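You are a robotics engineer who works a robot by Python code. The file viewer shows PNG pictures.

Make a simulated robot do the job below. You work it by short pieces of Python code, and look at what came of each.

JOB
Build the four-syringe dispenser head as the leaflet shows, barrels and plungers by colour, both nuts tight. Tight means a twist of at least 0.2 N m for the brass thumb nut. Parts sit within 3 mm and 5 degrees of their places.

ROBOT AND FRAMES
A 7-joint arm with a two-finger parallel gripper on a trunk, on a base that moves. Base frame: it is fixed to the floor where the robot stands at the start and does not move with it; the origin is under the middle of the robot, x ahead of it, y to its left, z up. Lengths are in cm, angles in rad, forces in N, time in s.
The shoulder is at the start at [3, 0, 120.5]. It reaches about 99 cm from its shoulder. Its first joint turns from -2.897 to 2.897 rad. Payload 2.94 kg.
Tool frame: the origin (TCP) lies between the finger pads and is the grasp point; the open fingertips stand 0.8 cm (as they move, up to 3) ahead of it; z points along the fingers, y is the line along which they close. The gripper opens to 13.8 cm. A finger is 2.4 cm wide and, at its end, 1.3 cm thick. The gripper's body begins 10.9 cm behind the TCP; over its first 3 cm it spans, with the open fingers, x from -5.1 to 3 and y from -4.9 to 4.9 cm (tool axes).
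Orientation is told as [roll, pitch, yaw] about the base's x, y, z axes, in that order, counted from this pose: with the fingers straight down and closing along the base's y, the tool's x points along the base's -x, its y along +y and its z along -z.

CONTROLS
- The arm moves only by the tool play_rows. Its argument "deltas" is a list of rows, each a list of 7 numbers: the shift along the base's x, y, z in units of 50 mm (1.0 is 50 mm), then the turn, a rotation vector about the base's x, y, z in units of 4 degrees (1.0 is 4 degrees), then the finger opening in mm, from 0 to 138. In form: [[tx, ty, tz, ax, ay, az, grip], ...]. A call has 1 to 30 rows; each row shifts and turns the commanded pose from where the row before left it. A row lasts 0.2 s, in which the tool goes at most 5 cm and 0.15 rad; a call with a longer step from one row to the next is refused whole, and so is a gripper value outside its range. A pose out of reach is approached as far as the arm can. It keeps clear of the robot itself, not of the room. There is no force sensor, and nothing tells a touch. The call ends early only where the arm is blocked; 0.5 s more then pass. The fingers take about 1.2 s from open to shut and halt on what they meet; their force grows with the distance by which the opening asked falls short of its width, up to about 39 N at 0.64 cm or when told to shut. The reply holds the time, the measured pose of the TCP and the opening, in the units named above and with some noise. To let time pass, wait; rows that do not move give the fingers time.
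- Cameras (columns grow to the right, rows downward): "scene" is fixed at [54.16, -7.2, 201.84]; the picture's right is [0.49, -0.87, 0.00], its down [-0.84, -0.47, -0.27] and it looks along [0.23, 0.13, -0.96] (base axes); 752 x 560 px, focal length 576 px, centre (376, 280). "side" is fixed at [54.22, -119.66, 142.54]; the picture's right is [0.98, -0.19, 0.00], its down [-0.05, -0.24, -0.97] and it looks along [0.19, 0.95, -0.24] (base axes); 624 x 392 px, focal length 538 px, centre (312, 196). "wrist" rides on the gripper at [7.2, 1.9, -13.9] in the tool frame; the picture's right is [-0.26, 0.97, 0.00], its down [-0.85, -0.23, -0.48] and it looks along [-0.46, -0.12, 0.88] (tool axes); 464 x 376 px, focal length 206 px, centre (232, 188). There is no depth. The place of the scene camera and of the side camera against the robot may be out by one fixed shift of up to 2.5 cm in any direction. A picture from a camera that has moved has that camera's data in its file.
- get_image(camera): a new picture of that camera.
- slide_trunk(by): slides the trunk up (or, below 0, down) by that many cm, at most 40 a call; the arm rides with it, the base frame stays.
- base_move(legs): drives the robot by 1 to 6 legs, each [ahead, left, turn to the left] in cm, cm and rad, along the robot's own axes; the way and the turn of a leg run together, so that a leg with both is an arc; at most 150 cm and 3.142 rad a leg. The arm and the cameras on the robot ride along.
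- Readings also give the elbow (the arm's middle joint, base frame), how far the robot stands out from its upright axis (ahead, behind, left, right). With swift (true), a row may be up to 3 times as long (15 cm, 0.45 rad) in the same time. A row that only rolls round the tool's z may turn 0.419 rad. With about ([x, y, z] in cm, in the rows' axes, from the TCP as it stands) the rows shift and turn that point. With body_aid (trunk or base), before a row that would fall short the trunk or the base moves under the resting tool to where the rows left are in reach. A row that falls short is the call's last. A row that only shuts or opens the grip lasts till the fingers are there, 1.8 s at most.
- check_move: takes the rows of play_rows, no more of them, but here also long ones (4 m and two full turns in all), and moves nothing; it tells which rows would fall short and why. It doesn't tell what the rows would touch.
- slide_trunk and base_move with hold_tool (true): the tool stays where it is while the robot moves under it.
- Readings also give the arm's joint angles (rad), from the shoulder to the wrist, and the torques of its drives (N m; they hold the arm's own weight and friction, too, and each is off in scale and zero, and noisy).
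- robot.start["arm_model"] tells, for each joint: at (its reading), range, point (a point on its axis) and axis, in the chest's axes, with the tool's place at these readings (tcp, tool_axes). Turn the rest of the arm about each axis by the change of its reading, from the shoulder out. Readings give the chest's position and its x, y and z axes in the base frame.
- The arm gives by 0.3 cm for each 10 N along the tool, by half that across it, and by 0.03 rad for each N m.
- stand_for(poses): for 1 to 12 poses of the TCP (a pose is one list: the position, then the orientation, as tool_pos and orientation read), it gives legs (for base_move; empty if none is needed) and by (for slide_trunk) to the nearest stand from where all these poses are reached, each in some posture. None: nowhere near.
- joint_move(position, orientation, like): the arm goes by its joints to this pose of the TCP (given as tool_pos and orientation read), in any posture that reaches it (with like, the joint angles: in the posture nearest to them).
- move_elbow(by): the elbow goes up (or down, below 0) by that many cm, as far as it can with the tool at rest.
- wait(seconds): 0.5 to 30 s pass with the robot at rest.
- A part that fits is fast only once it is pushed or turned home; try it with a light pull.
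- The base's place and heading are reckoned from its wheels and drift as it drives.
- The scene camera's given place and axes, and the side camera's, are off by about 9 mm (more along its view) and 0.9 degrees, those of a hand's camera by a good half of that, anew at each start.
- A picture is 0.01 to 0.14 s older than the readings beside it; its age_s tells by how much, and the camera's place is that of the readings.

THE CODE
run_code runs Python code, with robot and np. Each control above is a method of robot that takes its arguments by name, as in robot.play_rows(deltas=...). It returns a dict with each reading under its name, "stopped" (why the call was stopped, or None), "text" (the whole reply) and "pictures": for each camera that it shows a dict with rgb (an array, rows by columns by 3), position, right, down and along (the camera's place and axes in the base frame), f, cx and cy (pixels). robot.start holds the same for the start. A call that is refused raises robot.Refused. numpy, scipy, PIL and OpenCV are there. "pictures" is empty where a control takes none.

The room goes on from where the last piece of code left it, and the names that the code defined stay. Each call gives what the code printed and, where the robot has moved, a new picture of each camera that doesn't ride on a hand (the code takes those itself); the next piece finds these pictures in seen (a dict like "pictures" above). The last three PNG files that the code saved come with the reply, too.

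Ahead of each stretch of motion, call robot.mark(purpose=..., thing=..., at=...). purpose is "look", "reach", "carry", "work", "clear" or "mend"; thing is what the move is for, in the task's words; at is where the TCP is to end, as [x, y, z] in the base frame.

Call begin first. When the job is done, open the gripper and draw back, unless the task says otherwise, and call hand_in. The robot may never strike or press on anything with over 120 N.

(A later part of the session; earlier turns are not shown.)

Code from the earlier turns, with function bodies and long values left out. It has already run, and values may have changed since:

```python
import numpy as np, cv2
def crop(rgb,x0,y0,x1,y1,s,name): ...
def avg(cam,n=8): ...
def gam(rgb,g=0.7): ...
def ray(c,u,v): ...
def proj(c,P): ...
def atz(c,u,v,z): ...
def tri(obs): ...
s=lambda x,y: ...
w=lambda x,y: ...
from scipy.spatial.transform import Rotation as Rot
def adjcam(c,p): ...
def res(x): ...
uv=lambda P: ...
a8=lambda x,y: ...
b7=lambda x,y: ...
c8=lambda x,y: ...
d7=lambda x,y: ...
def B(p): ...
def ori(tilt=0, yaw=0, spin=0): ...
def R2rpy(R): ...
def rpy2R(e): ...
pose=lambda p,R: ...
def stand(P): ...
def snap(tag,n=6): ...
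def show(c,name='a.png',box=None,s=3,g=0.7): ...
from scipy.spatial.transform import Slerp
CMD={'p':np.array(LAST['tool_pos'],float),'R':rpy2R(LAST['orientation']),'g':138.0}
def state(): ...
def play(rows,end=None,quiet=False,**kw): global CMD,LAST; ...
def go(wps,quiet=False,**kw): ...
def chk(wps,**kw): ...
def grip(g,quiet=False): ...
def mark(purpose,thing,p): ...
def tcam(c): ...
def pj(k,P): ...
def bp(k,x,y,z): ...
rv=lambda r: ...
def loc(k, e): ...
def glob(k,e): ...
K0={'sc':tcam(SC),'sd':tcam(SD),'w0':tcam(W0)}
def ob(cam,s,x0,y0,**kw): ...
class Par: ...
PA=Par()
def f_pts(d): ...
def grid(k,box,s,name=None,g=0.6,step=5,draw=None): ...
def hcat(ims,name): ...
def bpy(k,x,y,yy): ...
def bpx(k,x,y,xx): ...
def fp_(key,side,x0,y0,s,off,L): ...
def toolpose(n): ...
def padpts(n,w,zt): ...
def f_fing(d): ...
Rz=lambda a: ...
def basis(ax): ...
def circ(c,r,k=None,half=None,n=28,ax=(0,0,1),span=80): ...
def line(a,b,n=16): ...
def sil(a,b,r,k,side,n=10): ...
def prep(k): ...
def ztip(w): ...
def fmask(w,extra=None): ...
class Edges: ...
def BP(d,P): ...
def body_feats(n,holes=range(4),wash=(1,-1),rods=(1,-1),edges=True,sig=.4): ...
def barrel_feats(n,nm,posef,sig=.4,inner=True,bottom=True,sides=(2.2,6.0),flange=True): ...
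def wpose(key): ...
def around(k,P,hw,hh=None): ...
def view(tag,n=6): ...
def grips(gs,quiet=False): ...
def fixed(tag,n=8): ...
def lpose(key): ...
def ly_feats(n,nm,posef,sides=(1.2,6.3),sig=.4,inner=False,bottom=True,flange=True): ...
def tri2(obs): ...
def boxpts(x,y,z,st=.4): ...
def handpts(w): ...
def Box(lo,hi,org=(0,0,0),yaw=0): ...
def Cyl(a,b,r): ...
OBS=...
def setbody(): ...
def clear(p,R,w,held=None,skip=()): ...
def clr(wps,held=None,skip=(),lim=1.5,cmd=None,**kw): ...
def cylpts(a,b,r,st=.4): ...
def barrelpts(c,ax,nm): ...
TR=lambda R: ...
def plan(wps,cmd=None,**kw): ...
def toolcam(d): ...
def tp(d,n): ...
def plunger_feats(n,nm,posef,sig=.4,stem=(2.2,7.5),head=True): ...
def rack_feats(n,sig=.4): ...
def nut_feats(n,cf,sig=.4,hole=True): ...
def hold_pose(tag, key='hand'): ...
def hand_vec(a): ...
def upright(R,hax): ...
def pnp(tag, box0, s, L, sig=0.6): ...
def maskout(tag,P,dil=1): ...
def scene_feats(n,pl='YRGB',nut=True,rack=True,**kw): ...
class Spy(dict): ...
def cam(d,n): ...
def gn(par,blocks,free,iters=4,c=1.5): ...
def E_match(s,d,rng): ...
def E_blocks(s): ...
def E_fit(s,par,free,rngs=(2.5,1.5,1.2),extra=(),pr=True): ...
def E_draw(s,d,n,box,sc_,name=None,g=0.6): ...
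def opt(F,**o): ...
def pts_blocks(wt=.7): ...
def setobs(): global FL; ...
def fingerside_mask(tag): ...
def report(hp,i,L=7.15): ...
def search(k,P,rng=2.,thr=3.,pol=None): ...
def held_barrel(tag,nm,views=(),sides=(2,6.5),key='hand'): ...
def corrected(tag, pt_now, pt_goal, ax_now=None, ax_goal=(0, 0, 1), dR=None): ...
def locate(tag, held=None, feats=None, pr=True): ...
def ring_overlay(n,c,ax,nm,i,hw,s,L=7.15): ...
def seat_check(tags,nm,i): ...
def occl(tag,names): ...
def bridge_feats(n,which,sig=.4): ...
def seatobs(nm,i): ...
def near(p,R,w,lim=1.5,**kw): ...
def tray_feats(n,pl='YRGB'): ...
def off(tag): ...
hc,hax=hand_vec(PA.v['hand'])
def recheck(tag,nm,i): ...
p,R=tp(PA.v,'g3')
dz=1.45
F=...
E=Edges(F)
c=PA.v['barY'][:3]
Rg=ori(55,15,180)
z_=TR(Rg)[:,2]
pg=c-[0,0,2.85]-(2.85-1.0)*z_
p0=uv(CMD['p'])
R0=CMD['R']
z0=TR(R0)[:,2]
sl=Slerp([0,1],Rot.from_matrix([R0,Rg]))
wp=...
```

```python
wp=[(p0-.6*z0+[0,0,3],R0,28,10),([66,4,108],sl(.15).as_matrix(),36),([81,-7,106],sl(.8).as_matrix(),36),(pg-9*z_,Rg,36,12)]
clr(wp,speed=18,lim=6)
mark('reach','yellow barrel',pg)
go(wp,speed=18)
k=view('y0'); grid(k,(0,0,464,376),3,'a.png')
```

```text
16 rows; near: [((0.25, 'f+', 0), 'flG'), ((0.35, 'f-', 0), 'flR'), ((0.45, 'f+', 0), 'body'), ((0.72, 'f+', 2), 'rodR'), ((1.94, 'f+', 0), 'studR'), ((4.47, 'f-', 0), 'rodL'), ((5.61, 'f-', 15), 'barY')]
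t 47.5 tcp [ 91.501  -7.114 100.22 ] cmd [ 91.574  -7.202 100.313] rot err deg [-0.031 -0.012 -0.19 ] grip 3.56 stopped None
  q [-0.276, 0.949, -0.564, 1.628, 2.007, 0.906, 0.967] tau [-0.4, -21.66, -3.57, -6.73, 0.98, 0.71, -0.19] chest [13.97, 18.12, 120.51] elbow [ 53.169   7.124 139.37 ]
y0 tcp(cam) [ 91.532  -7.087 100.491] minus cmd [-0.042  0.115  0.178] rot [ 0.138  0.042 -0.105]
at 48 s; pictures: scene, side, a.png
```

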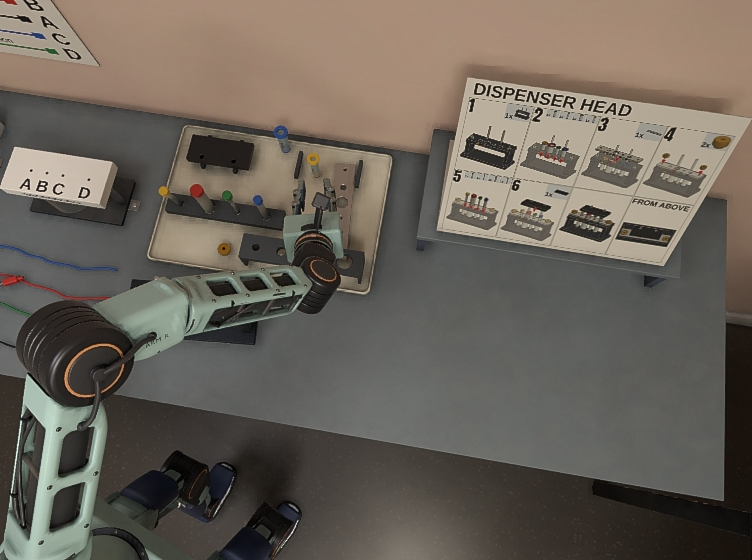

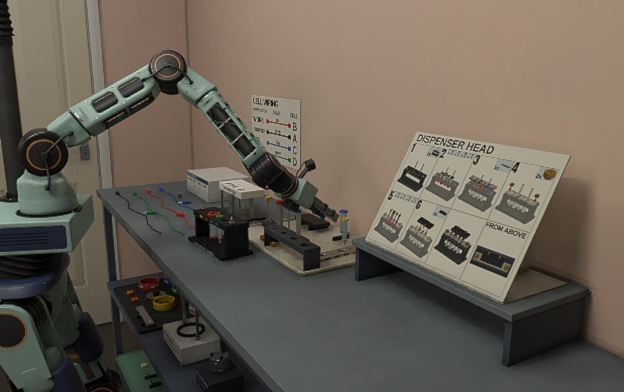

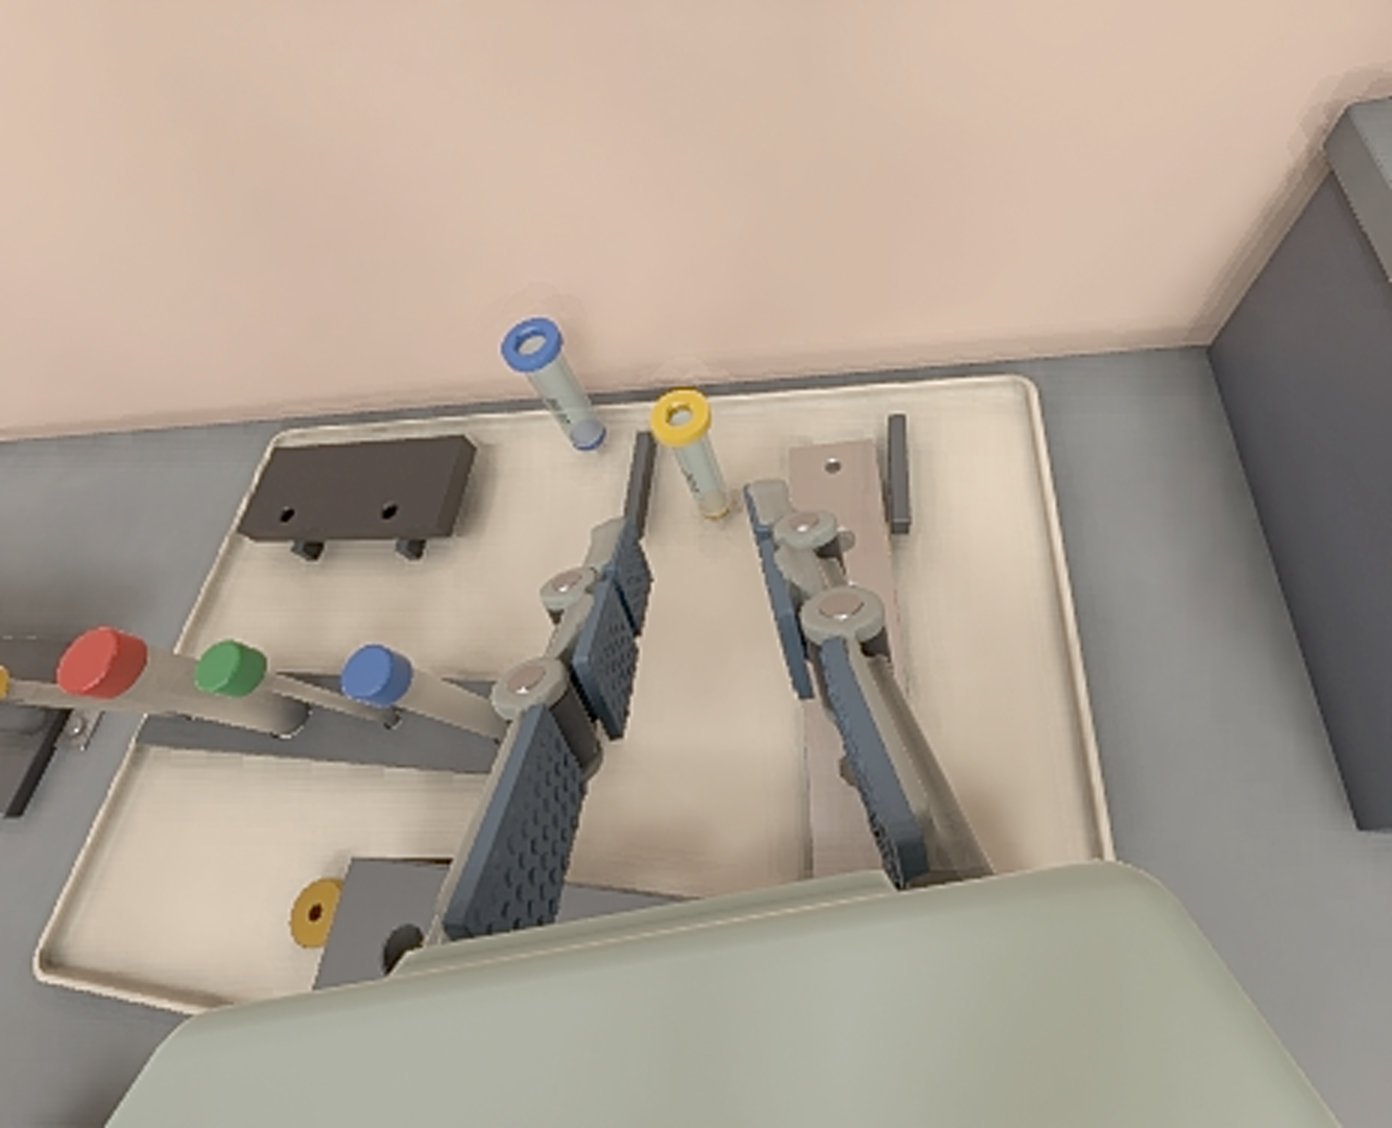

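```python
F=tray_feats('y0','RGB')+barrel_feats('y0','Y',wpose('barY'),inner=False)+barrel_feats('y0','B',wpose('barB'),inner=False)
PA.v['barY'][2]=96.91;PA.v['barB'][2]=96.91
E=locate('y0',feats=F); E.draw(PA.v,'y0',(0,90,300,280),5,'a.png'); o_=off('y0'); print(o_)
PA.add('tmp',PA.v['barY'],[.2,.2,.02,.003,.003]); E2=Edges(barrel_feats('y0','Y',wpose('tmp'),inner=False)); E2.fit(PA,['tmp']); print(PA.v['barY'])
```

```text
edges 278 median |r|/sig 0.38
   e_y0 [-0.056 -0.093 -0.007 -0.001  0.    -0.002] +- [0.025 0.022 0.022 0.001 0.001 0.001]
[-0.095 -0.013  0.163]
edges 68 median |r|/sig 0.32
   tmp [100.156  -4.871  96.915  -0.     -0.001] +- [0.02  0.014 0.02  0.003 0.003]
[100.159  -4.901  96.91    0.     -0.001]
at 48 s; pictures: a.png
```

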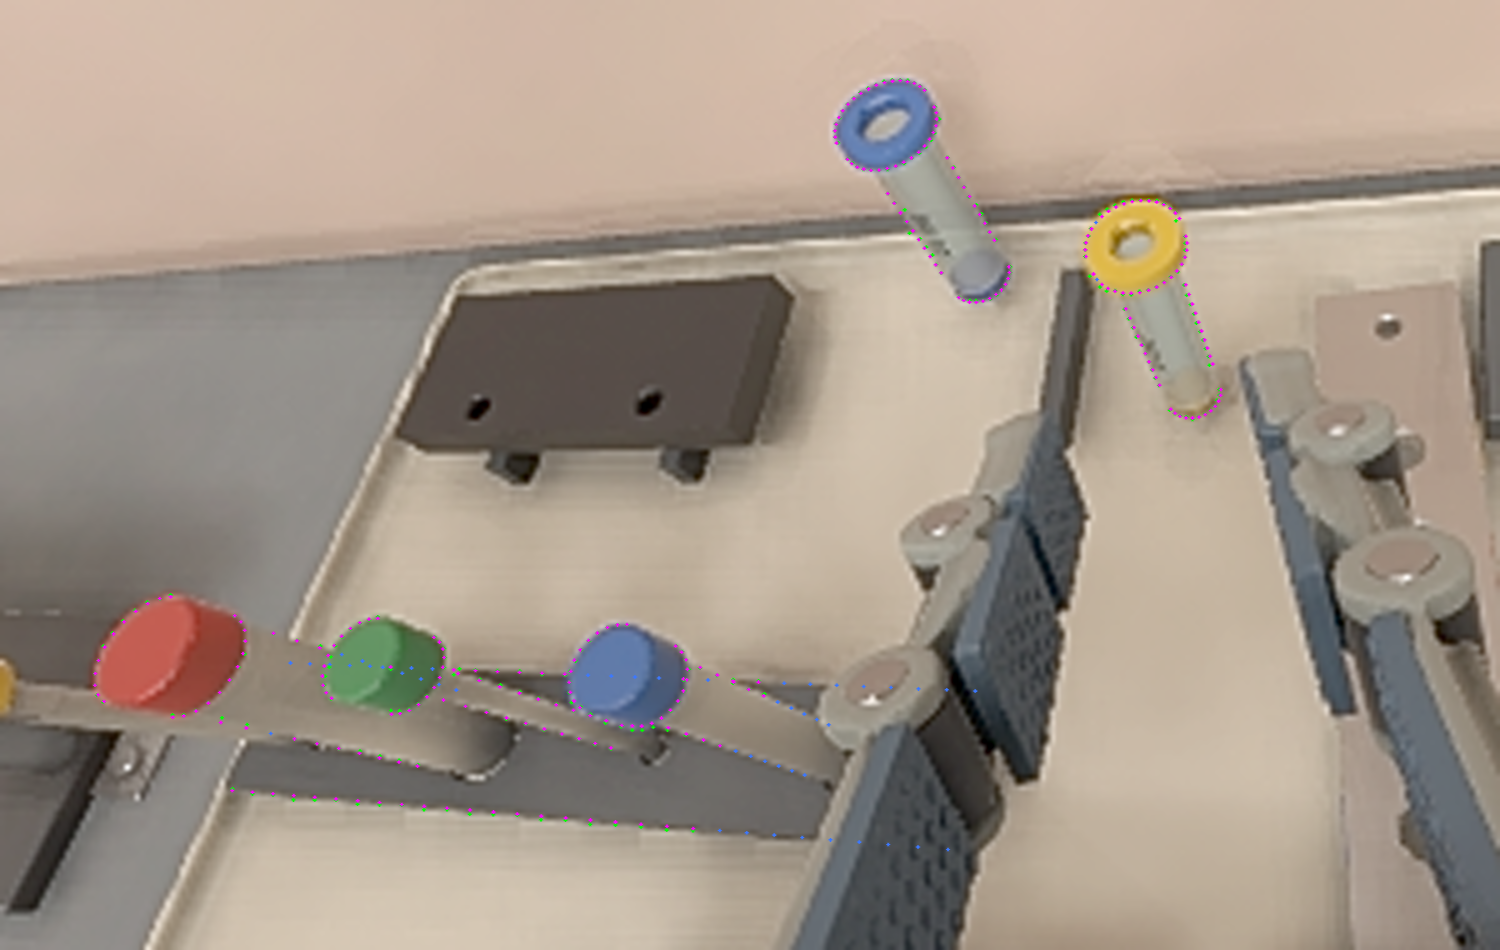

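```python
def snatch(goal,g_open,g_close):
    p0=uv(CMD['p']); z_=TR(CMD['R'])[:,2]; h=np.r_[z_[:2],0];h/=np.linalg.norm(h); a=goal-.3*h
    fr=[.18,.49,.79,1.]; P=[p0]+[p0+(a-p0)*f for f in fr]+[goal]*4; G=[g_open]*4+[g_close]*4
    rows=[list(B(P[i+1]-P[i])/5)+[0,0,0,G[i]] for i in range(8)]
    return play([[float(x) for x in r] for r in rows],{'p':B(goal),'R':CMD['R'],'g':float(g_close)})
snatch(pg-o_,36,11)
k=view('y1'); grid(k,(110,60,370,280),5,'a.png')
```

```text
t 49.2 tcp [98.78  -5.508 95.02 ] cmd [98.79  -5.281 94.988] rot err deg [ 0.309 -0.396  0.14 ] grip 1.65 stopped None
  q [-0.265, 1.161, -0.511, 1.326, 2.037, 0.815, 1.07] tau [-0.18, -24.16, -3.71, -7.71, 0.89, 0.64, -0.17] chest [14.06, 17.94, 120.52] elbow [ 56.218   7.227 132.01 ]
y1 tcp(cam) [98.718 -5.487 95.136] minus cmd [-0.072 -0.207  0.148] rot [ 0.246 -0.202  0.107]
at 49 s; pictures: scene, side, a.png
```

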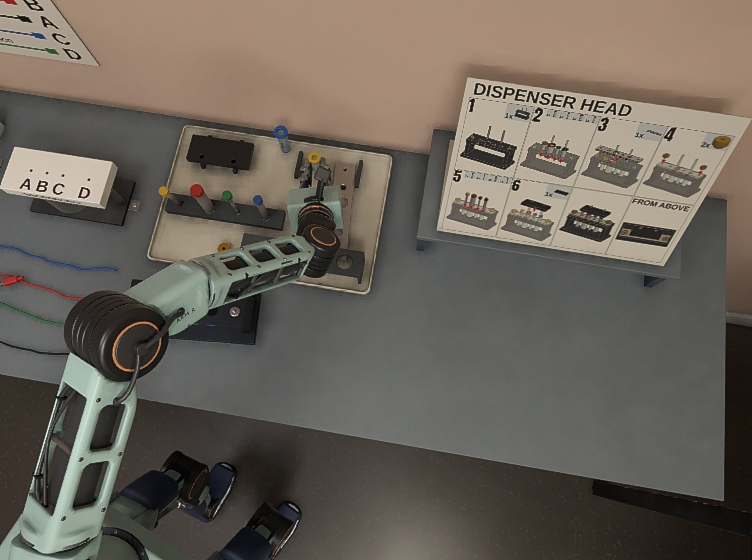

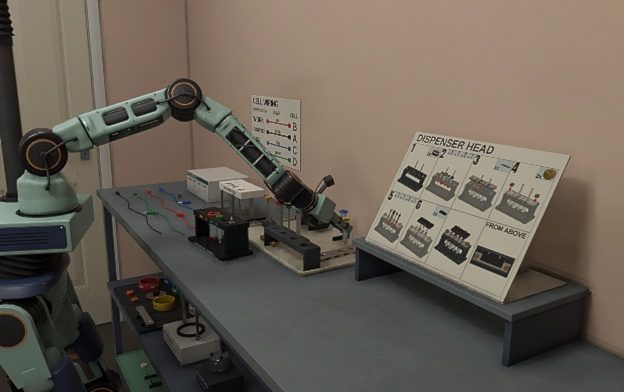

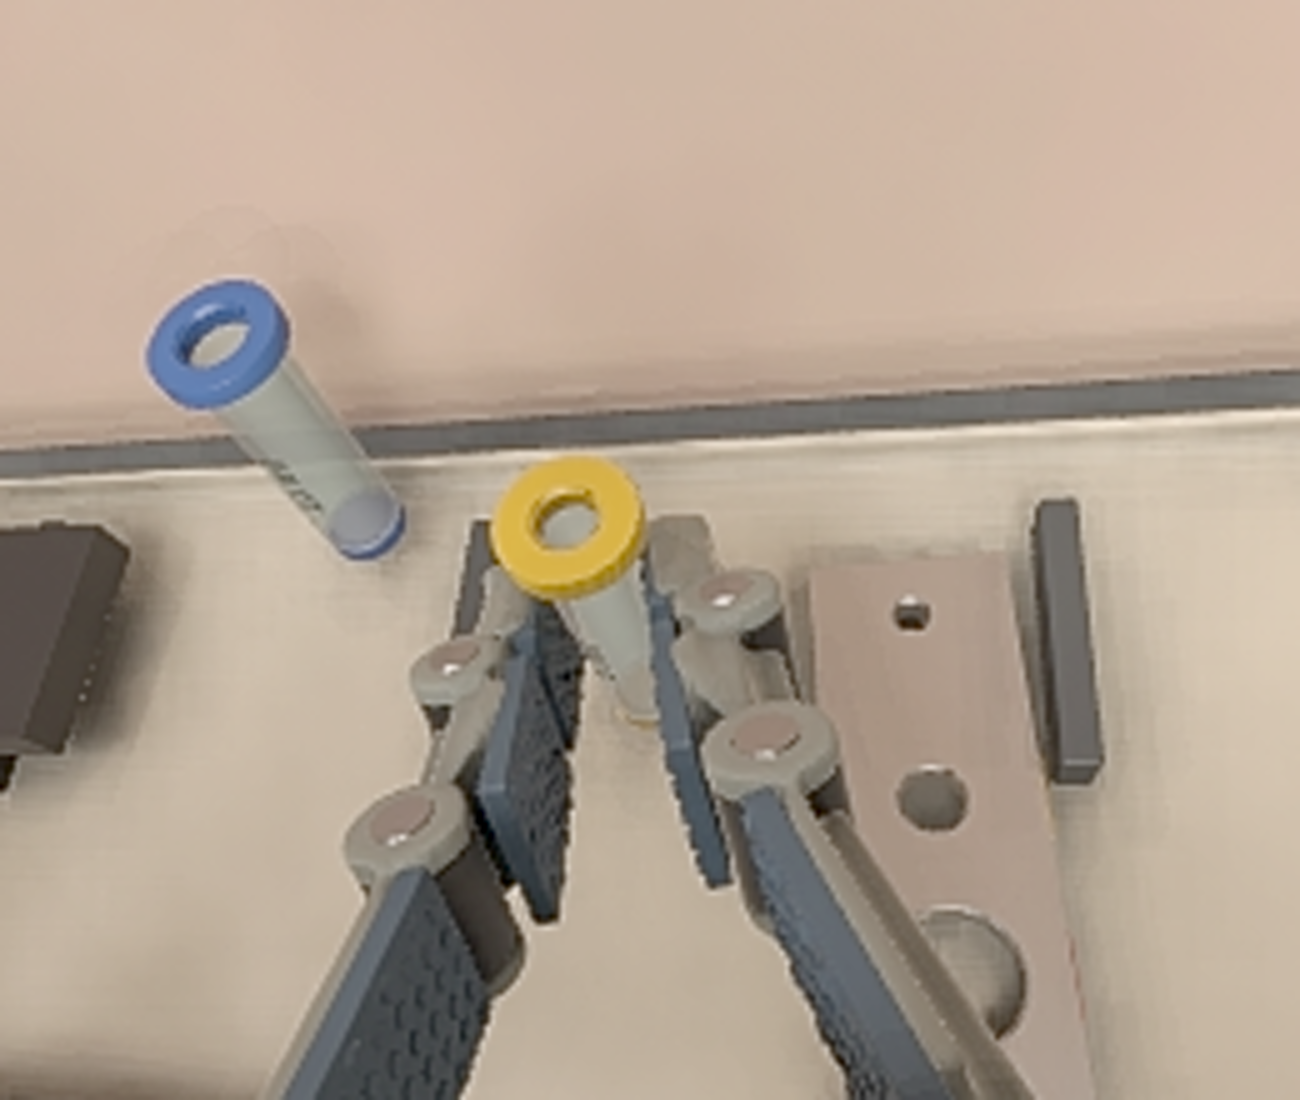

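```python
def grasp_fit(tag,nm,c,ax):
    p,R=tp(PA.v,tag); hc=R.T@(c-p); hax=R.T@ax; print('expected',hc,np.degrees(np.arctan2(hax[0],-hax[2])))
    PA.add('hand',[hc[0],0,hc[2],np.arctan2(hax[0],-hax[2]),0],[.15,.05,.15,.03,.005]); hp=hold_pose(tag)
    E2=Edges(opt(barrel_feats(tag,nm,hp,sides=None,bottom=False,inner=False),mask=None)+opt(barrel_feats(tag,nm,hp,flange=False,inner=False,sides=(1.8,6.5)),mask=fingerside_mask(tag)))
    E2.fit(PA,['hand'],rngs=(3,2,1.3,1.1)); return E2
E=locate('y1',feats=tray_feats('y1','RGB')+barrel_feats('y1','B',wpose('barB'),inner=False))
PA.v['dimY']=np.array([1.22,.53,.81]); E2=grasp_fit('y1','Y',PA.v['barY'][:3],np.array([0,0,1.])); E2.draw(PA.v,'y1',(195,135,275,225),10,'a.png')
print(hold_pose('y1')(PA.v))
OBS.pop('barY'); hc,hax=hand_vec(PA.v['hand']); hole=BP(PA.v,[0,PA.v['hy'][0],0])
for h_ in(30,35,40,45,50):
    Rf=upright(ori(55,h_,180),hax); p=hole+[0,0,4.85]-TR(Rf)@hc; print(h_,near(p,TR(Rf),1.65),near(p,TR(Rf),3.1))
```

```text
edges 154 median |r|/sig 0.46
   e_y1 [-0.047 -0.013  0.03  -0.001  0.001  0.   ] +- [0.019 0.025 0.021 0.002 0.001 0.001]
expected [ 2.358 -0.204  0.32 ] 55.19900812945228
edges 48 median |r|/sig 0.39
   hand [ 2.499 -0.021  0.475  0.967 -0.   ] +- [0.025 0.013 0.063 0.008 0.004]
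(array([100.407,  -5.025,  96.937]), array([ 0.004, -0.001,  1.   ]))
30 [(0.02, 'f+', 'flR'), (0.5, 'f+', 'body'), (1.3, 'f+', 'rodL')] [(-0.05, 'f+', 'flR'), (0.43, 'f+', 'body'), (0.83, 'f-', 'studL'), (0.94, 'f+', 'rodL')]
35 [(0.02, 'f+', 'flR'), (0.5, 'f+', 'body'), (1.22, 'f+', 'rodL')] [(-0.05, 'f+', 'flR'), (0.43, 'f+', 'body'), (0.72, 'f+', 'rodL'), (0.92, 'f-', 'studL')]
40 [(0.03, 'f+', 'flR'), (0.5, 'f+', 'body'), (1.18, 'f+', 'rodL')] [(-0.01, 'f+', 'flR'), (0.43, 'f+', 'body'), (0.56, 'f+', 'rodL'), (1.04, 'f-', 'studL')]
45 [(0.19, 'f+', 'flR'), (0.5, 'f+', 'body'), (1.19, 'f+', 'rodL')] [(0.12, 'f+', 'flR'), (0.43, 'f+', 'body'), (0.47, 'f+', 'rodL'), (1.21, 'f-', 'studL')]
50 [(0.23, 'f+', 'flR'), (0.5, 'f+', 'body'), (1.25, 'f+', 'rodL')] [(0.24, 'f+', 'flR'), (0.43, 'f+', 'body'), (0.49, 'f+', 'rodL'), (1.42, 'f-', 'studL')]
at 49 s; pictures: a.png
```

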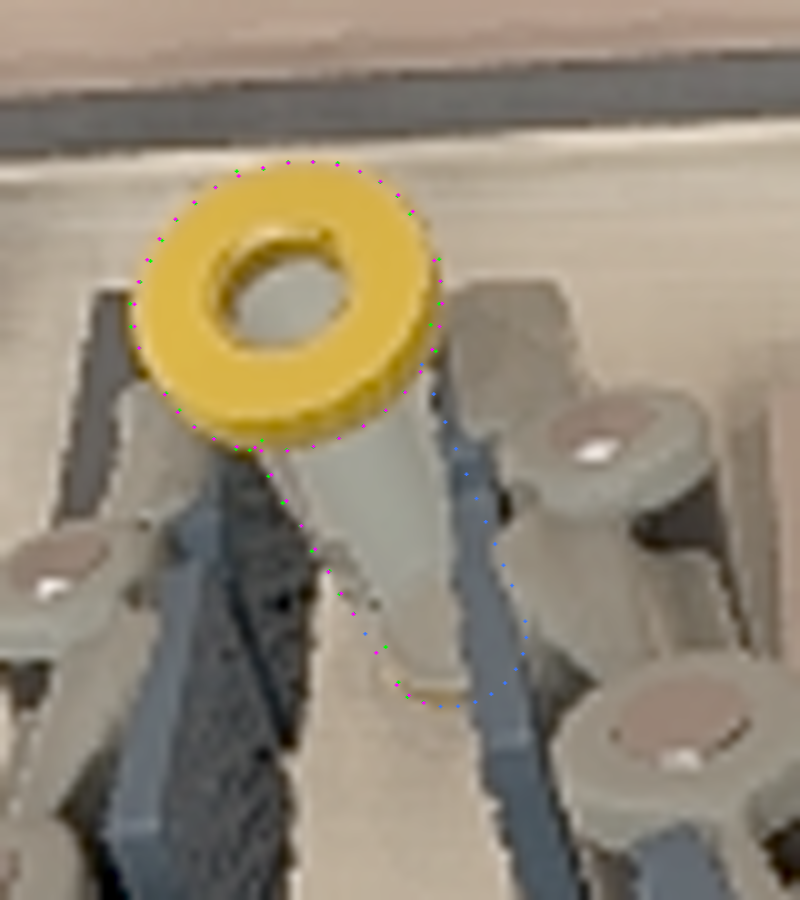

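```python
HP=barrelpts(hc,hax,'Y'); Rg=CMD['R']
Rf=upright(ori(55,42,180),hax); oF=np.array([-.06,-.08,.2]); pf=hole+[0,0,7.15+1.35]-TR(Rf)@hc-oF
sl=Slerp([0,1],Rot.from_matrix([Rg,Rf])); p0=uv(CMD['p'])
wp2=[(p0+[-.5,-.2,4],Rg,None,10),([90,-3,109],sl(.15).as_matrix(),None),([75,6,114.5],sl(.6).as_matrix(),None),(pf+[.6,-1,7.8],Rf,None),(pf,Rf,None,10)]
e=clr(wp2,held=HP,lim=4,speed=18); chk(wp2,speed=18)
```

```text
21 rows; near: [((0.03, 'held', 0), 'floor'), ((0.15, 'held', 20), 'body'), ((1.1, 'held', 20), 'flR'), ((1.39, 'f+', 19), 'rodL'), ((2.9, 'held', 20), 'studL'), ((3.14, 'held', 0), 'rail1'), ((3.27, 'held', 13), 'rodR')]
21 every row is in reach
at 49 s; pictures: scene, side
```

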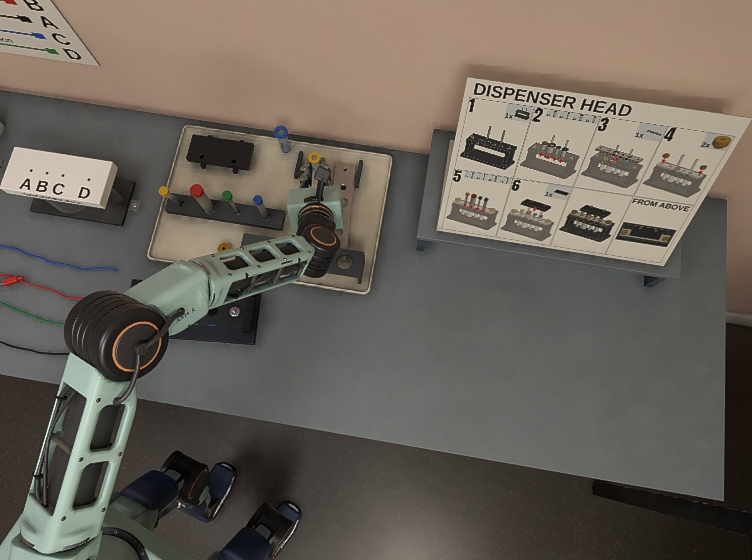

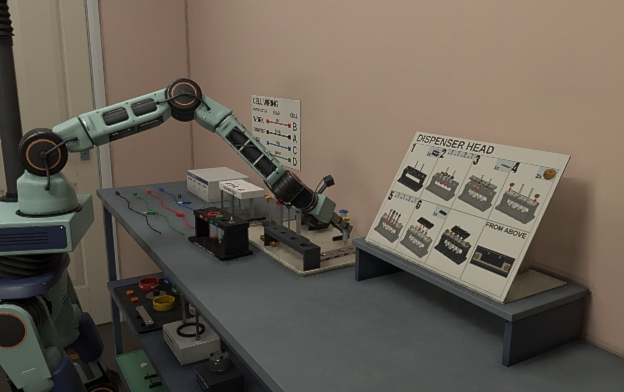

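```python
wp2[3]=(pf+[-.3,-.8,7.8],Rf,None)
mark('carry','yellow barrel',pf-[0,0,3.3])
go(wp2,speed=18)
k=view('y2'); fixed('y2'); E=locate('y2',HP,feats=scene_feats('y2',holes=(3,),pl='RGB'))
hp=hold_pose('y2'); PA.prior['hand']=(PA.v['hand'].copy(),np.array([.04,.02,.06,.005,.004]))
E2=Edges(opt(barrel_feats('y2','Y',hp,sides=None,bottom=False,inner=False),mask=None)+opt(barrel_feats('y2','Y',hp,flange=False,inner=False,bottom=False,sides=(1.5,6.5)),mask=fingerside_mask('y2'))+barrel_feats('sc_y2','Y',hp,sides=None,bottom=False,inner=False))
print(PA.v['hand']);E2.fit(PA,['hand'],rngs=(1.5,1.1)); c,ax,hole=report(hp,0)
E.f+=E2.f;E.m+=E2.m; E.draw(PA.v,'y2',(150,50,430,310),5,'a.png')
hcat([ring_overlay('y2',c,ax,'Y',0,22,14),ring_overlay('sc_y2',c,ax,'Y',0,14,16),ring_overlay('sd_y2',c,ax,'Y',0,12,18)],'b.png')
```

```text
t 53.8 tcp [ 64.311  16.093 104.43 ] cmd [ 64.437  16.078 104.624] rot err deg [ 0.03  -0.341 -0.326] grip 1.65 stopped None
  q [-0.532, 0.424, -0.599, 2.548, 1.888, 1.096, 0.353] tau [-0.46, -11.85, -1.13, -4.28, 0.56, 1.41, -0.18] chest [14.06, 17.94, 120.49] elbow [ 39.412  12.454 152.05 ]
y2 tcp(cam) [ 64.433  16.131 104.836] minus cmd [-0.004  0.054  0.211] rot [-0.014 -0.234 -0.276]
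edges 301 median |r|/sig 0.31
   e_y2 [-0.046 -0.244 -0.039  0.004 -0.001 -0.   ] +- [0.017 0.019 0.027 0.001 0.001 0.   ]
[ 2.499 -0.021  0.475  0.967 -0.   ]
edges 80 median |r|/sig 0.41
   hand [ 2.527 -0.021  0.444  0.967  0.002] +- [0.016 0.009 0.036 0.005 0.003]
bottom - hole [ 0.03  -0.03   1.402] axis [-0.003 -0.006  1.   ]
at 54 s; pictures: scene, side, a.png, b.png
```

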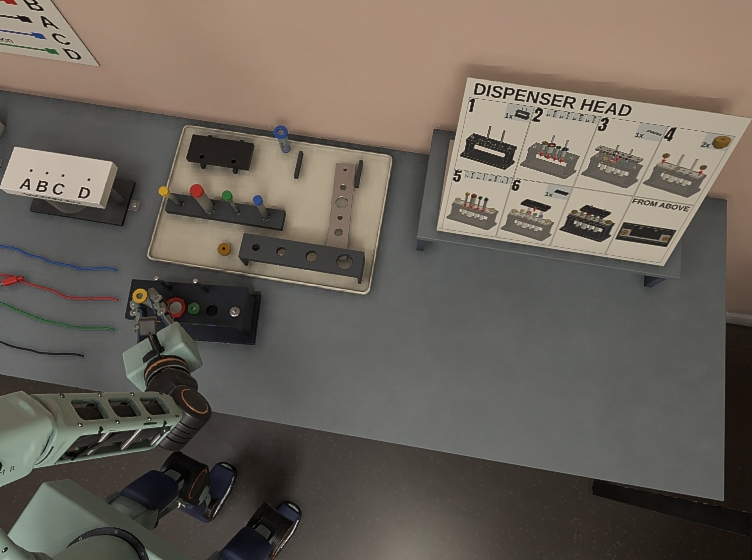

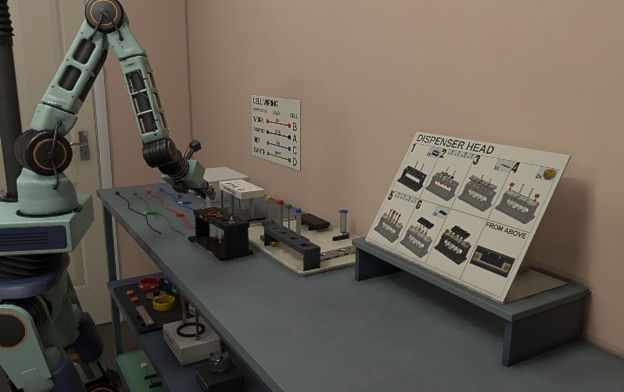

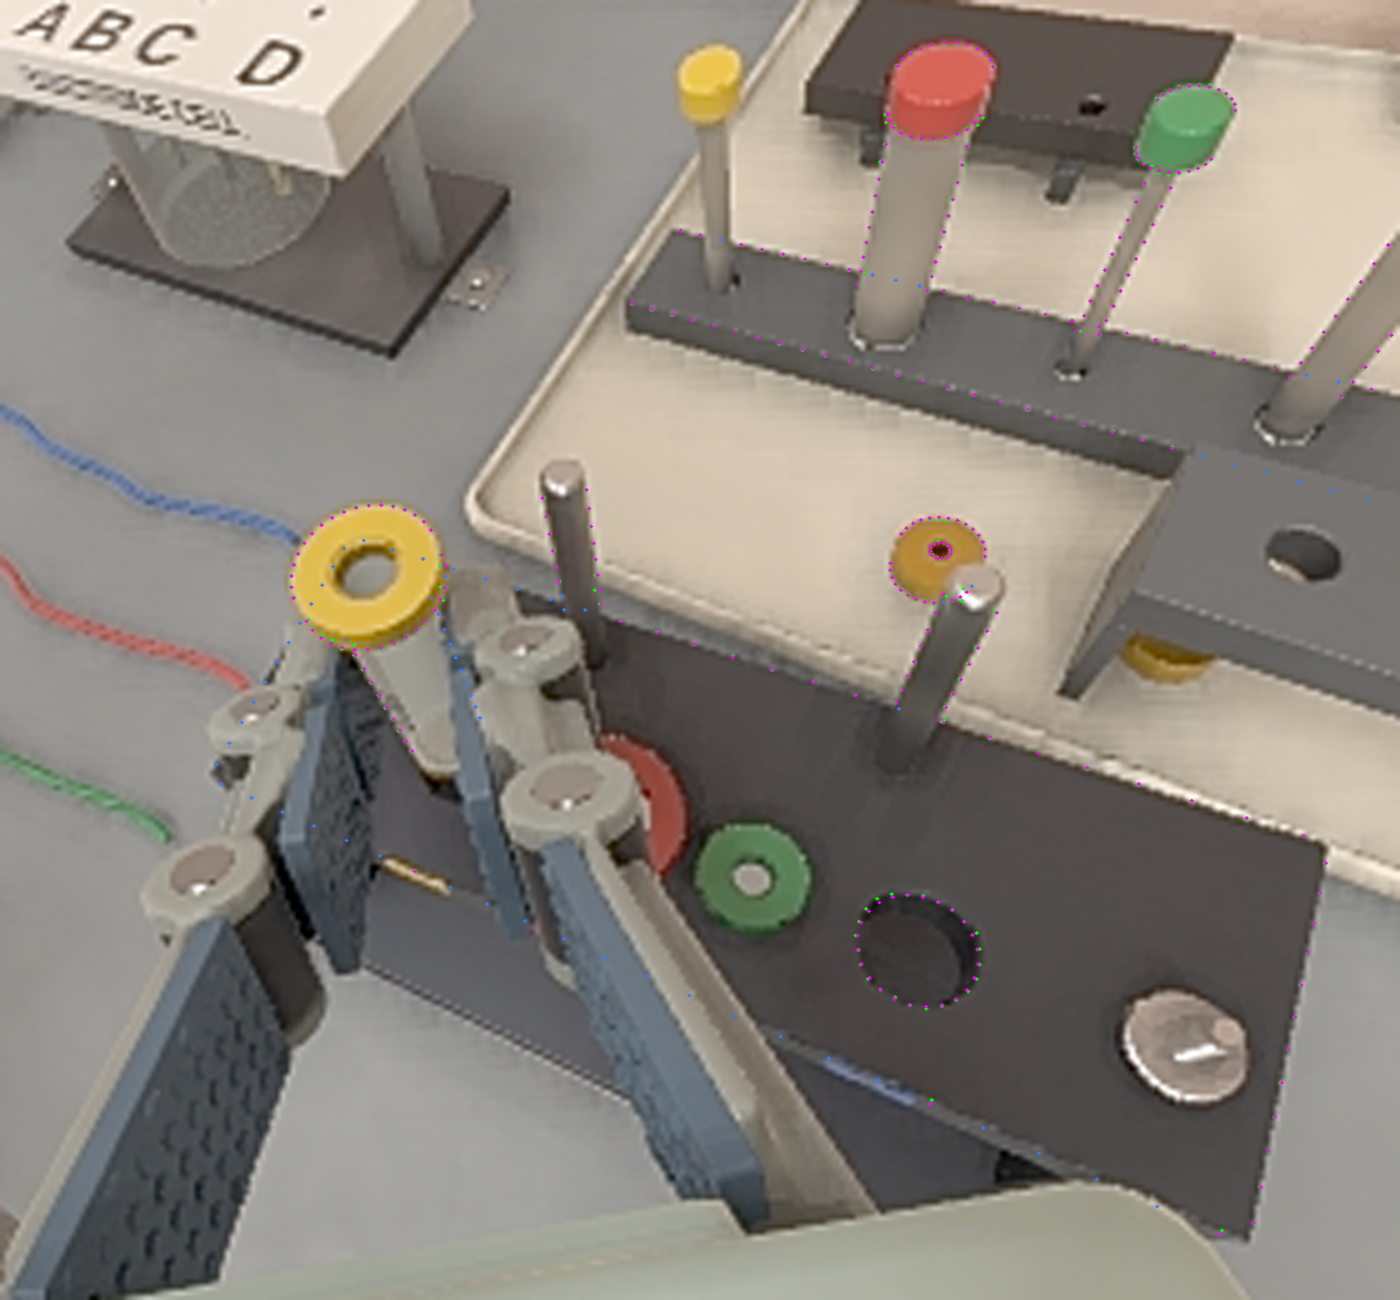

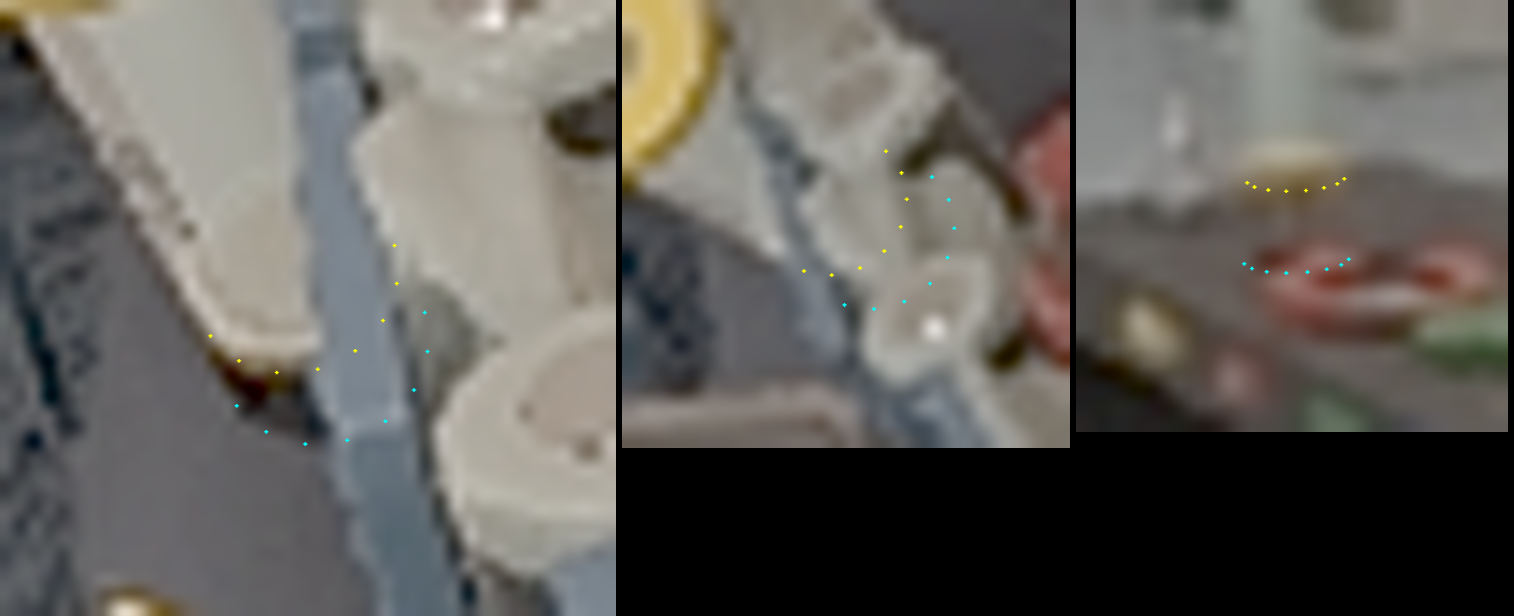

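```python
p0=uv(CMD['p']); go([(p0+[-.03,.03,-.9],None,None),(p0+[-.03,.03,-1.92],None,None,2)],speed=3)
k=view('y3'); hc,hax=hand_vec(PA.v['hand']); E=locate('y3',barrelpts(hc,hax,'Y'),feats=scene_feats('y3',holes=(3,),pl='RGB'))
E2=recheck('y3','Y',0)
hcat([grid(K0['y2'],(190,130,280,230),8),grid(K0['y3'],(190,130,280,230),8)],'a.png')
p,R=tp(PA.v,'y3'); dz=1.45; print(near(p-[0,0,dz],R,1.65),near(p-[0,0,dz],R,3.0))
```

```text
t 55.2 tcp [ 64.409  15.983 102.57 ] cmd [ 64.407  16.108 102.704] rot err deg [ 0.03  -0.341 -0.211] grip 1.65 stopped None
  q [-0.515, 0.501, -0.572, 2.546, 1.946, 1.143, 0.291] tau [-0.05, -11.26, -1.05, -3.51, 0.28, 1.48, -0.2] chest [14.06, 17.94, 120.49] elbow [ 41.975  12.478 150.51 ]
y3 tcp(cam) [ 64.344  16.153 102.904] minus cmd [-0.063  0.045  0.2  ] rot [ 0.073 -0.354 -0.271]
edges 304 median |r|/sig 0.27
   e_y3 [ 0.073 -0.056 -0.055 -0.002  0.001  0.   ] +- [0.013 0.016 0.019 0.001 0.001 0.   ]
in hand now [ 2.531 -0.01   0.43   0.957  0.002] before [ 2.527 -0.021  0.444  0.967  0.002]
bottom - hole [ 0.046  0.078 -0.592] axis [-0.004 -0.002  1.   ]
[(0.29, 'f+', 'flR'), (0.71, 'f-', 'body'), (1.17, 'f+', 'rodL')] [(0.24, 'f+', 'flR'), (0.53, 'f+', 'rodL'), (0.64, 'f-', 'body'), (1.16, 'f-', 'studL')]
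at 55 s; pictures: scene, side, a.png
```

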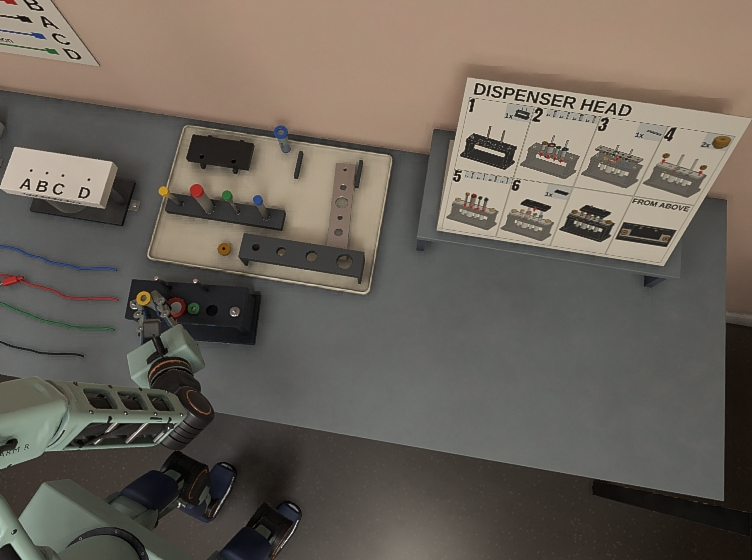

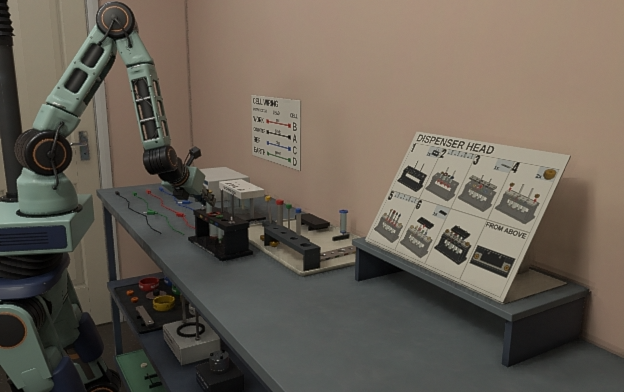

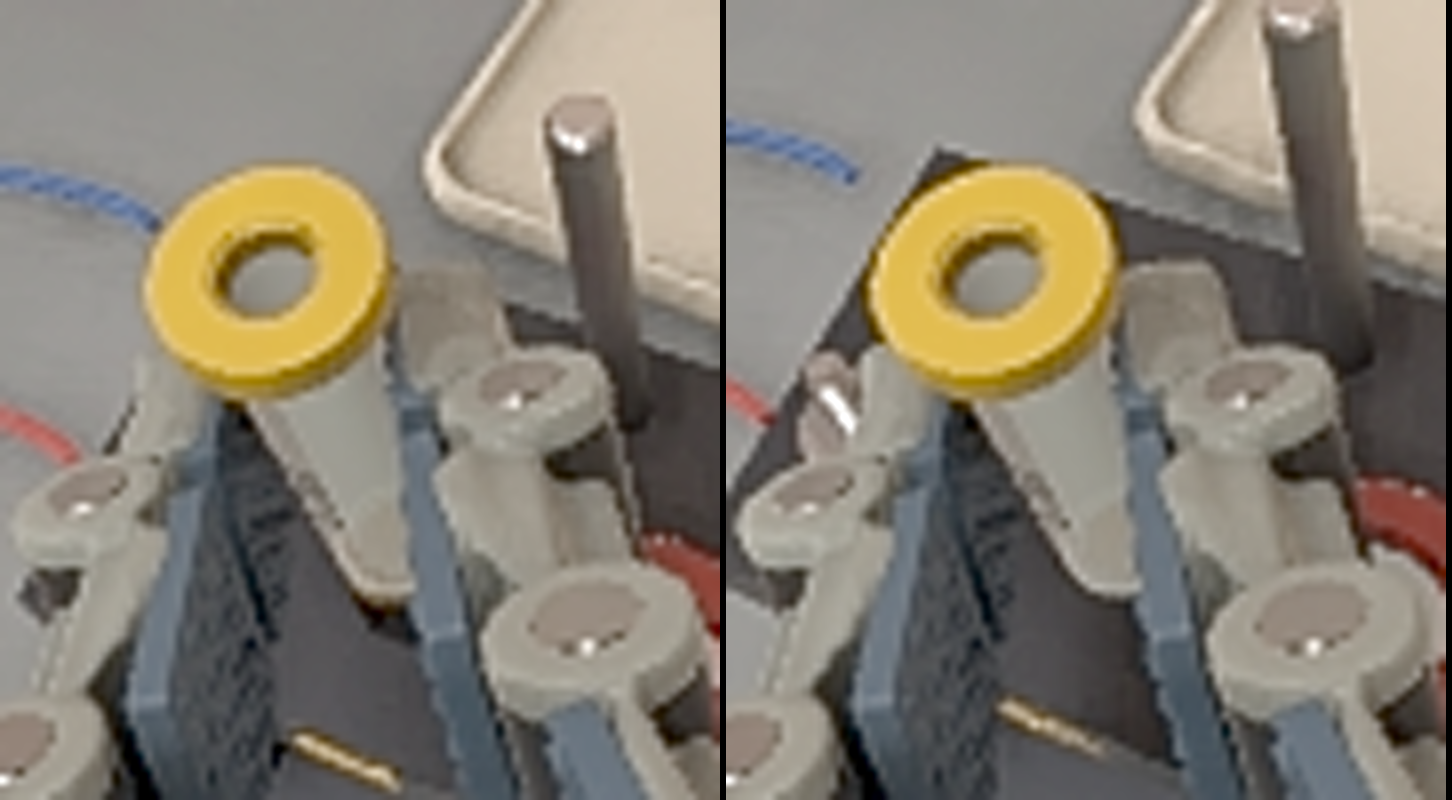

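```python
dz=1.4
go([(uv(CMD['p'])+[-.02,-.04,-dz],None,None)],speed=3,quiet=True)
mark('clear','yellow barrel',p-5*R[:,2])
grips([20,20,20,30,30,30])
k=view('y4'); fixed('y4'); locate('y4',pr=False,feats=scene_feats('y4',holes=(3,),pl='RGB')); seat_check(['y4','sc_y4'],'Y',0); grid(k,(150,100,330,260),7,'a.png')
seatobs('Y',0)
PA.add('barB',PA.v['barB'],[.2,.2,.03,.002,.002]);E=Edges(sum([barrel_feats(t,'B',wpose('barB'),inner=False,bottom=t[0]=='y') for t in('sc','sc_y4','y0','y1')],[]));E.fit(PA,['barB','dimB'])
c=PA.v['barB'][:3]; Rg=ori(55,15,180); z_=TR(Rg)[:,2]; pg=c-[0,0,2.9]-(2.85-1.0)*z_
print(pg,near(pg,TR(Rg),3.9,lim=4))
p0=uv(CMD['p']); R0=CMD['R']; z0=TR(R0)[:,2]; sl=Slerp([0,1],Rot.from_matrix([R0,Rg]))
wp=[(p0+[0,0,3.5],R0,30,10),(p0+[1,-2,11],sl(.1).as_matrix(),39),([82,2,109],sl(.7).as_matrix(),39),(pg-9*z_+[-2,-.6,2.5],Rg,39),(pg-9*z_,Rg,39,10)]
clr(wp,speed=18,lim=6); chk(wp+[(pg,Rg,39)],speed=18)
```

```text
t 58.4 tcp [ 64.307  15.966 101.11 ] cmd [ 64.387  16.068 101.304] rot err deg [ 0.174 -0.211 -0.214] grip 2.98 stopped None
  q [-0.494, 0.56, -0.553, 2.539, 1.972, 1.178, 0.255] tau [0.27, -12.28, -1.39, -3.24, 0.29, 1.46, -0.16] chest [14.06, 17.94, 120.49] elbow [ 43.838  12.449 149.51 ]
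y4 tcp(cam) [ 64.265  16.04  101.411] minus cmd [-0.123 -0.028  0.107] rot [ 0.144 -0.071 -0.143]
Y flange top rel. hole [0.025 0.004 0.534]
edges 244 median |r|/sig 0.26
   barB [104.92    2.737  96.946  -0.002  -0.003] +- [0.017 0.014 0.018 0.002 0.002]
   dimB [1.414 0.72  1.012] +- [0.006 0.03  0.009]
[103.456   2.345  95.107] [(0.51, 'f-', 'barB'), (0.9, 'palm', 'plB'), (1.74, 'f+', 'wall'), (2.31, 'f+', 'rail1'), (3.19, 'f+', 'rimB'), (3.4, 'f-', 'pusher'), (3.57, 'f+', 'floor')]
18 rows; near: [((0.36, 'f+', 0), 'flR'), ((0.42, 'f+', 0), 'flY'), ((0.53, 'f+', 2), 'rodL'), ((0.81, 'f+', 0), 'body'), ((1.27, 'f-', 0), 'studL'), ((2.1, 'f+', 0), 'flG'), ((2.34, 'f-', 17), 'plB'), ((4.17, 'f-', 7), 'rodR'), ((5.47, 'f-', 17), 'barB'), ((5.47, 'f-', 17), 'plG')]
20 every row is in reach
at 58 s; pictures: scene, side, a.png
```

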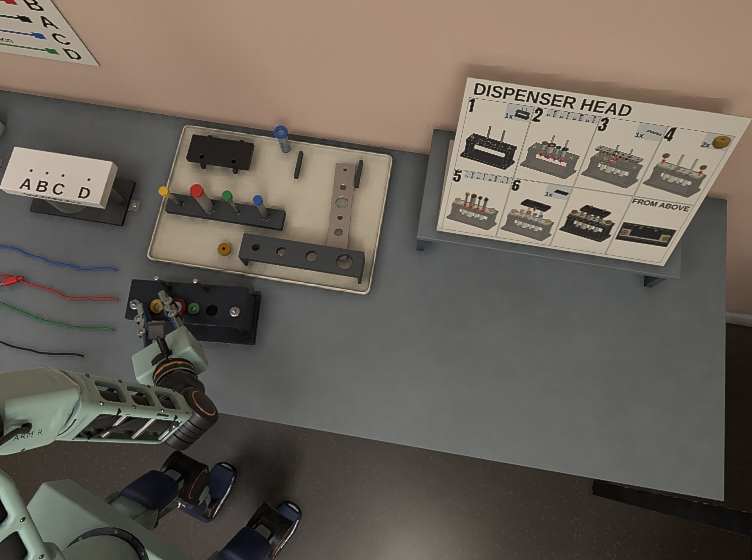

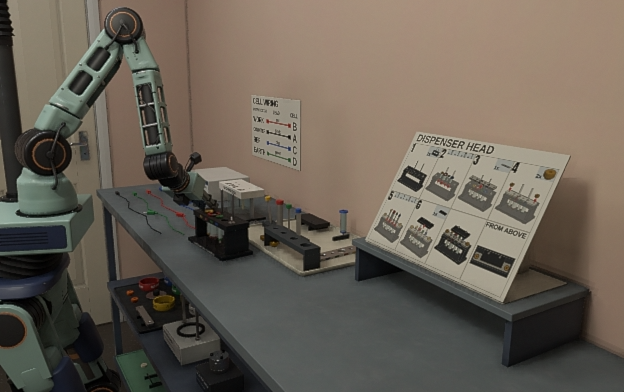

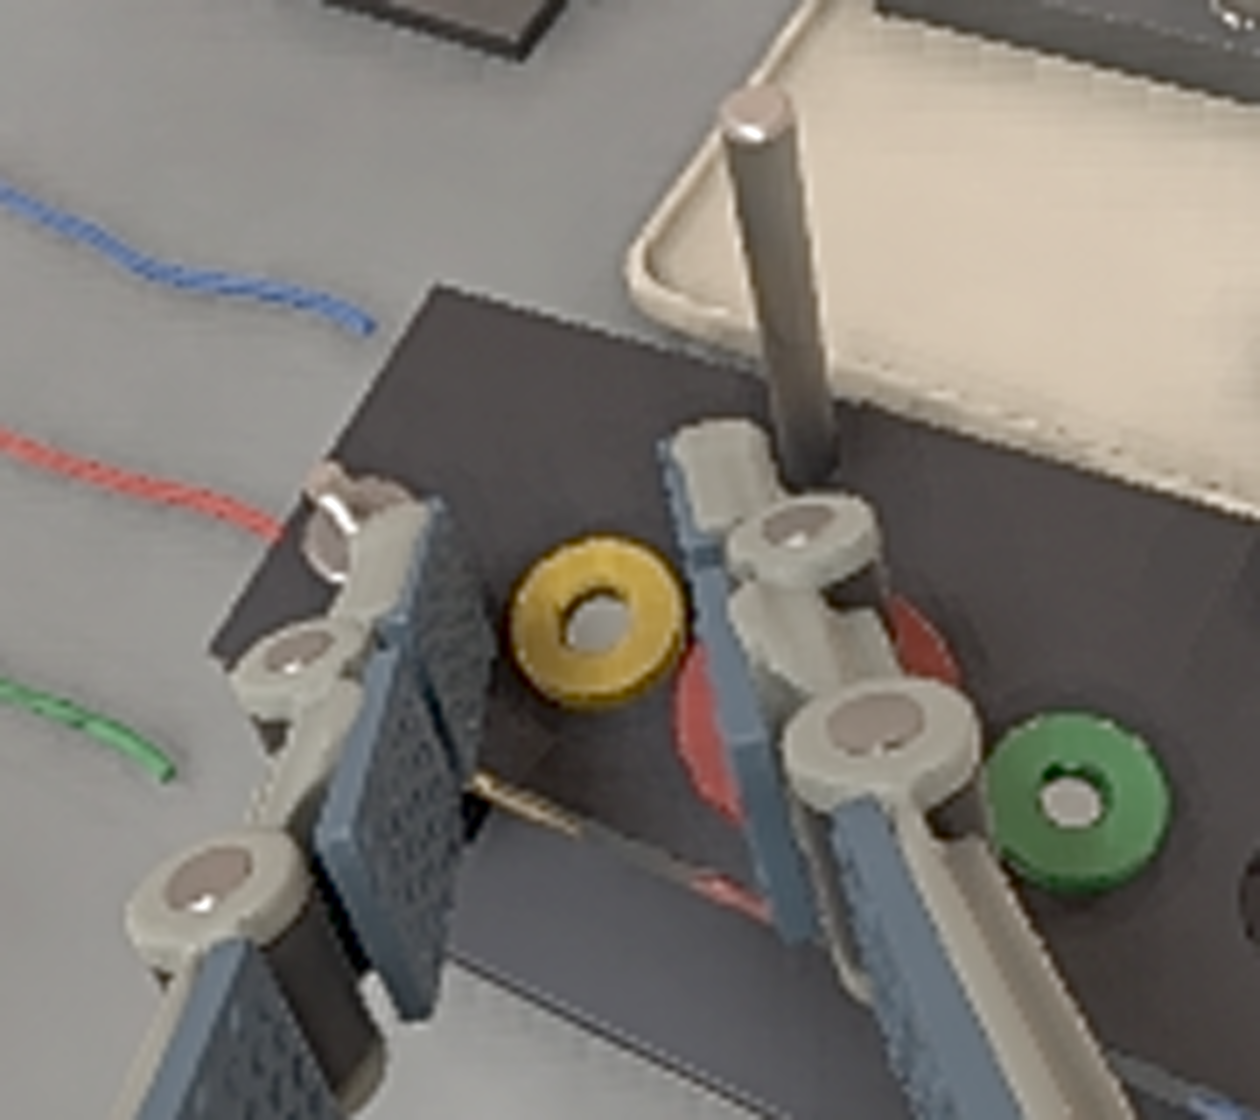

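```python
for tl,h_ in((55,15),(52,25),(52,30),(50,30)):
    Rg=ori(tl,h_,180); z_=TR(Rg)[:,2]; pg=c-[0,0,3.0]-(2.85-1.0)*z_; print(tl,h_,near(pg,TR(Rg),3.9,lim=3.5))
Rg=ori(52,28,180); z_=TR(Rg)[:,2]; pg=c-[0,0,3.0]-(2.85-1.0)*z_; sl=Slerp([0,1],Rot.from_matrix([R0,Rg]))
wp=[(p0+[-.4,-.3,3.5],R0,30,10),(p0+[0,-1.5,10.5],sl(.1).as_matrix(),30),([82,1,109],sl(.7).as_matrix(),39),(pg-9*z_+[-2,-.9,2.2],Rg,39),(pg-9*z_,Rg,39,10)]
clr(wp,speed=18,lim=6); chk(wp+[(pg,Rg,39)],speed=18)
```

```text
55 15 [(0.51, 'f-', 'barB'), (0.8, 'palm', 'plB'), (1.74, 'f+', 'wall'), (2.22, 'f+', 'rail1'), (3.1, 'f+', 'rimB'), (3.37, 'f-', 'pusher'), (3.47, 'f+', 'floor')]
52 25 [(0.52, 'f-', 'barB'), (1.28, 'f+', 'wall'), (2.12, 'palm', 'plB'), (2.43, 'f+', 'rail1'), (3.0, 'f+', 'rimB'), (3.47, 'f+', 'floor')]
52 30 [(0.53, 'f-', 'barB'), (1.09, 'f+', 'wall'), (2.57, 'f+', 'rail1'), (2.97, 'f+', 'rimB'), (3.06, 'palm', 'plB'), (3.47, 'f+', 'floor')]
50 30 [(0.53, 'f-', 'barB'), (1.08, 'f+', 'wall'), (2.53, 'f+', 'rail1'), (2.97, 'f+', 'rimB'), (3.21, 'palm', 'plB'), (3.47, 'f+', 'floor')]
18 rows; near: [((0.34, 'f+', 0), 'flR'), ((0.39, 'f+', 0), 'flY'), ((0.62, 'f+', 0), 'rodL'), ((0.81, 'f+', 0), 'body'), ((1.3, 'f-', 0), 'studL'), ((2.09, 'f+', 0), 'flG'), ((3.47, 'f-', 7), 'rodR'), ((3.61, 'f-', 13), 'plB'), ((5.34, 'f-', 17), 'barB')]
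21 every row is in reach
at 58 s; pictures: scene, side
```

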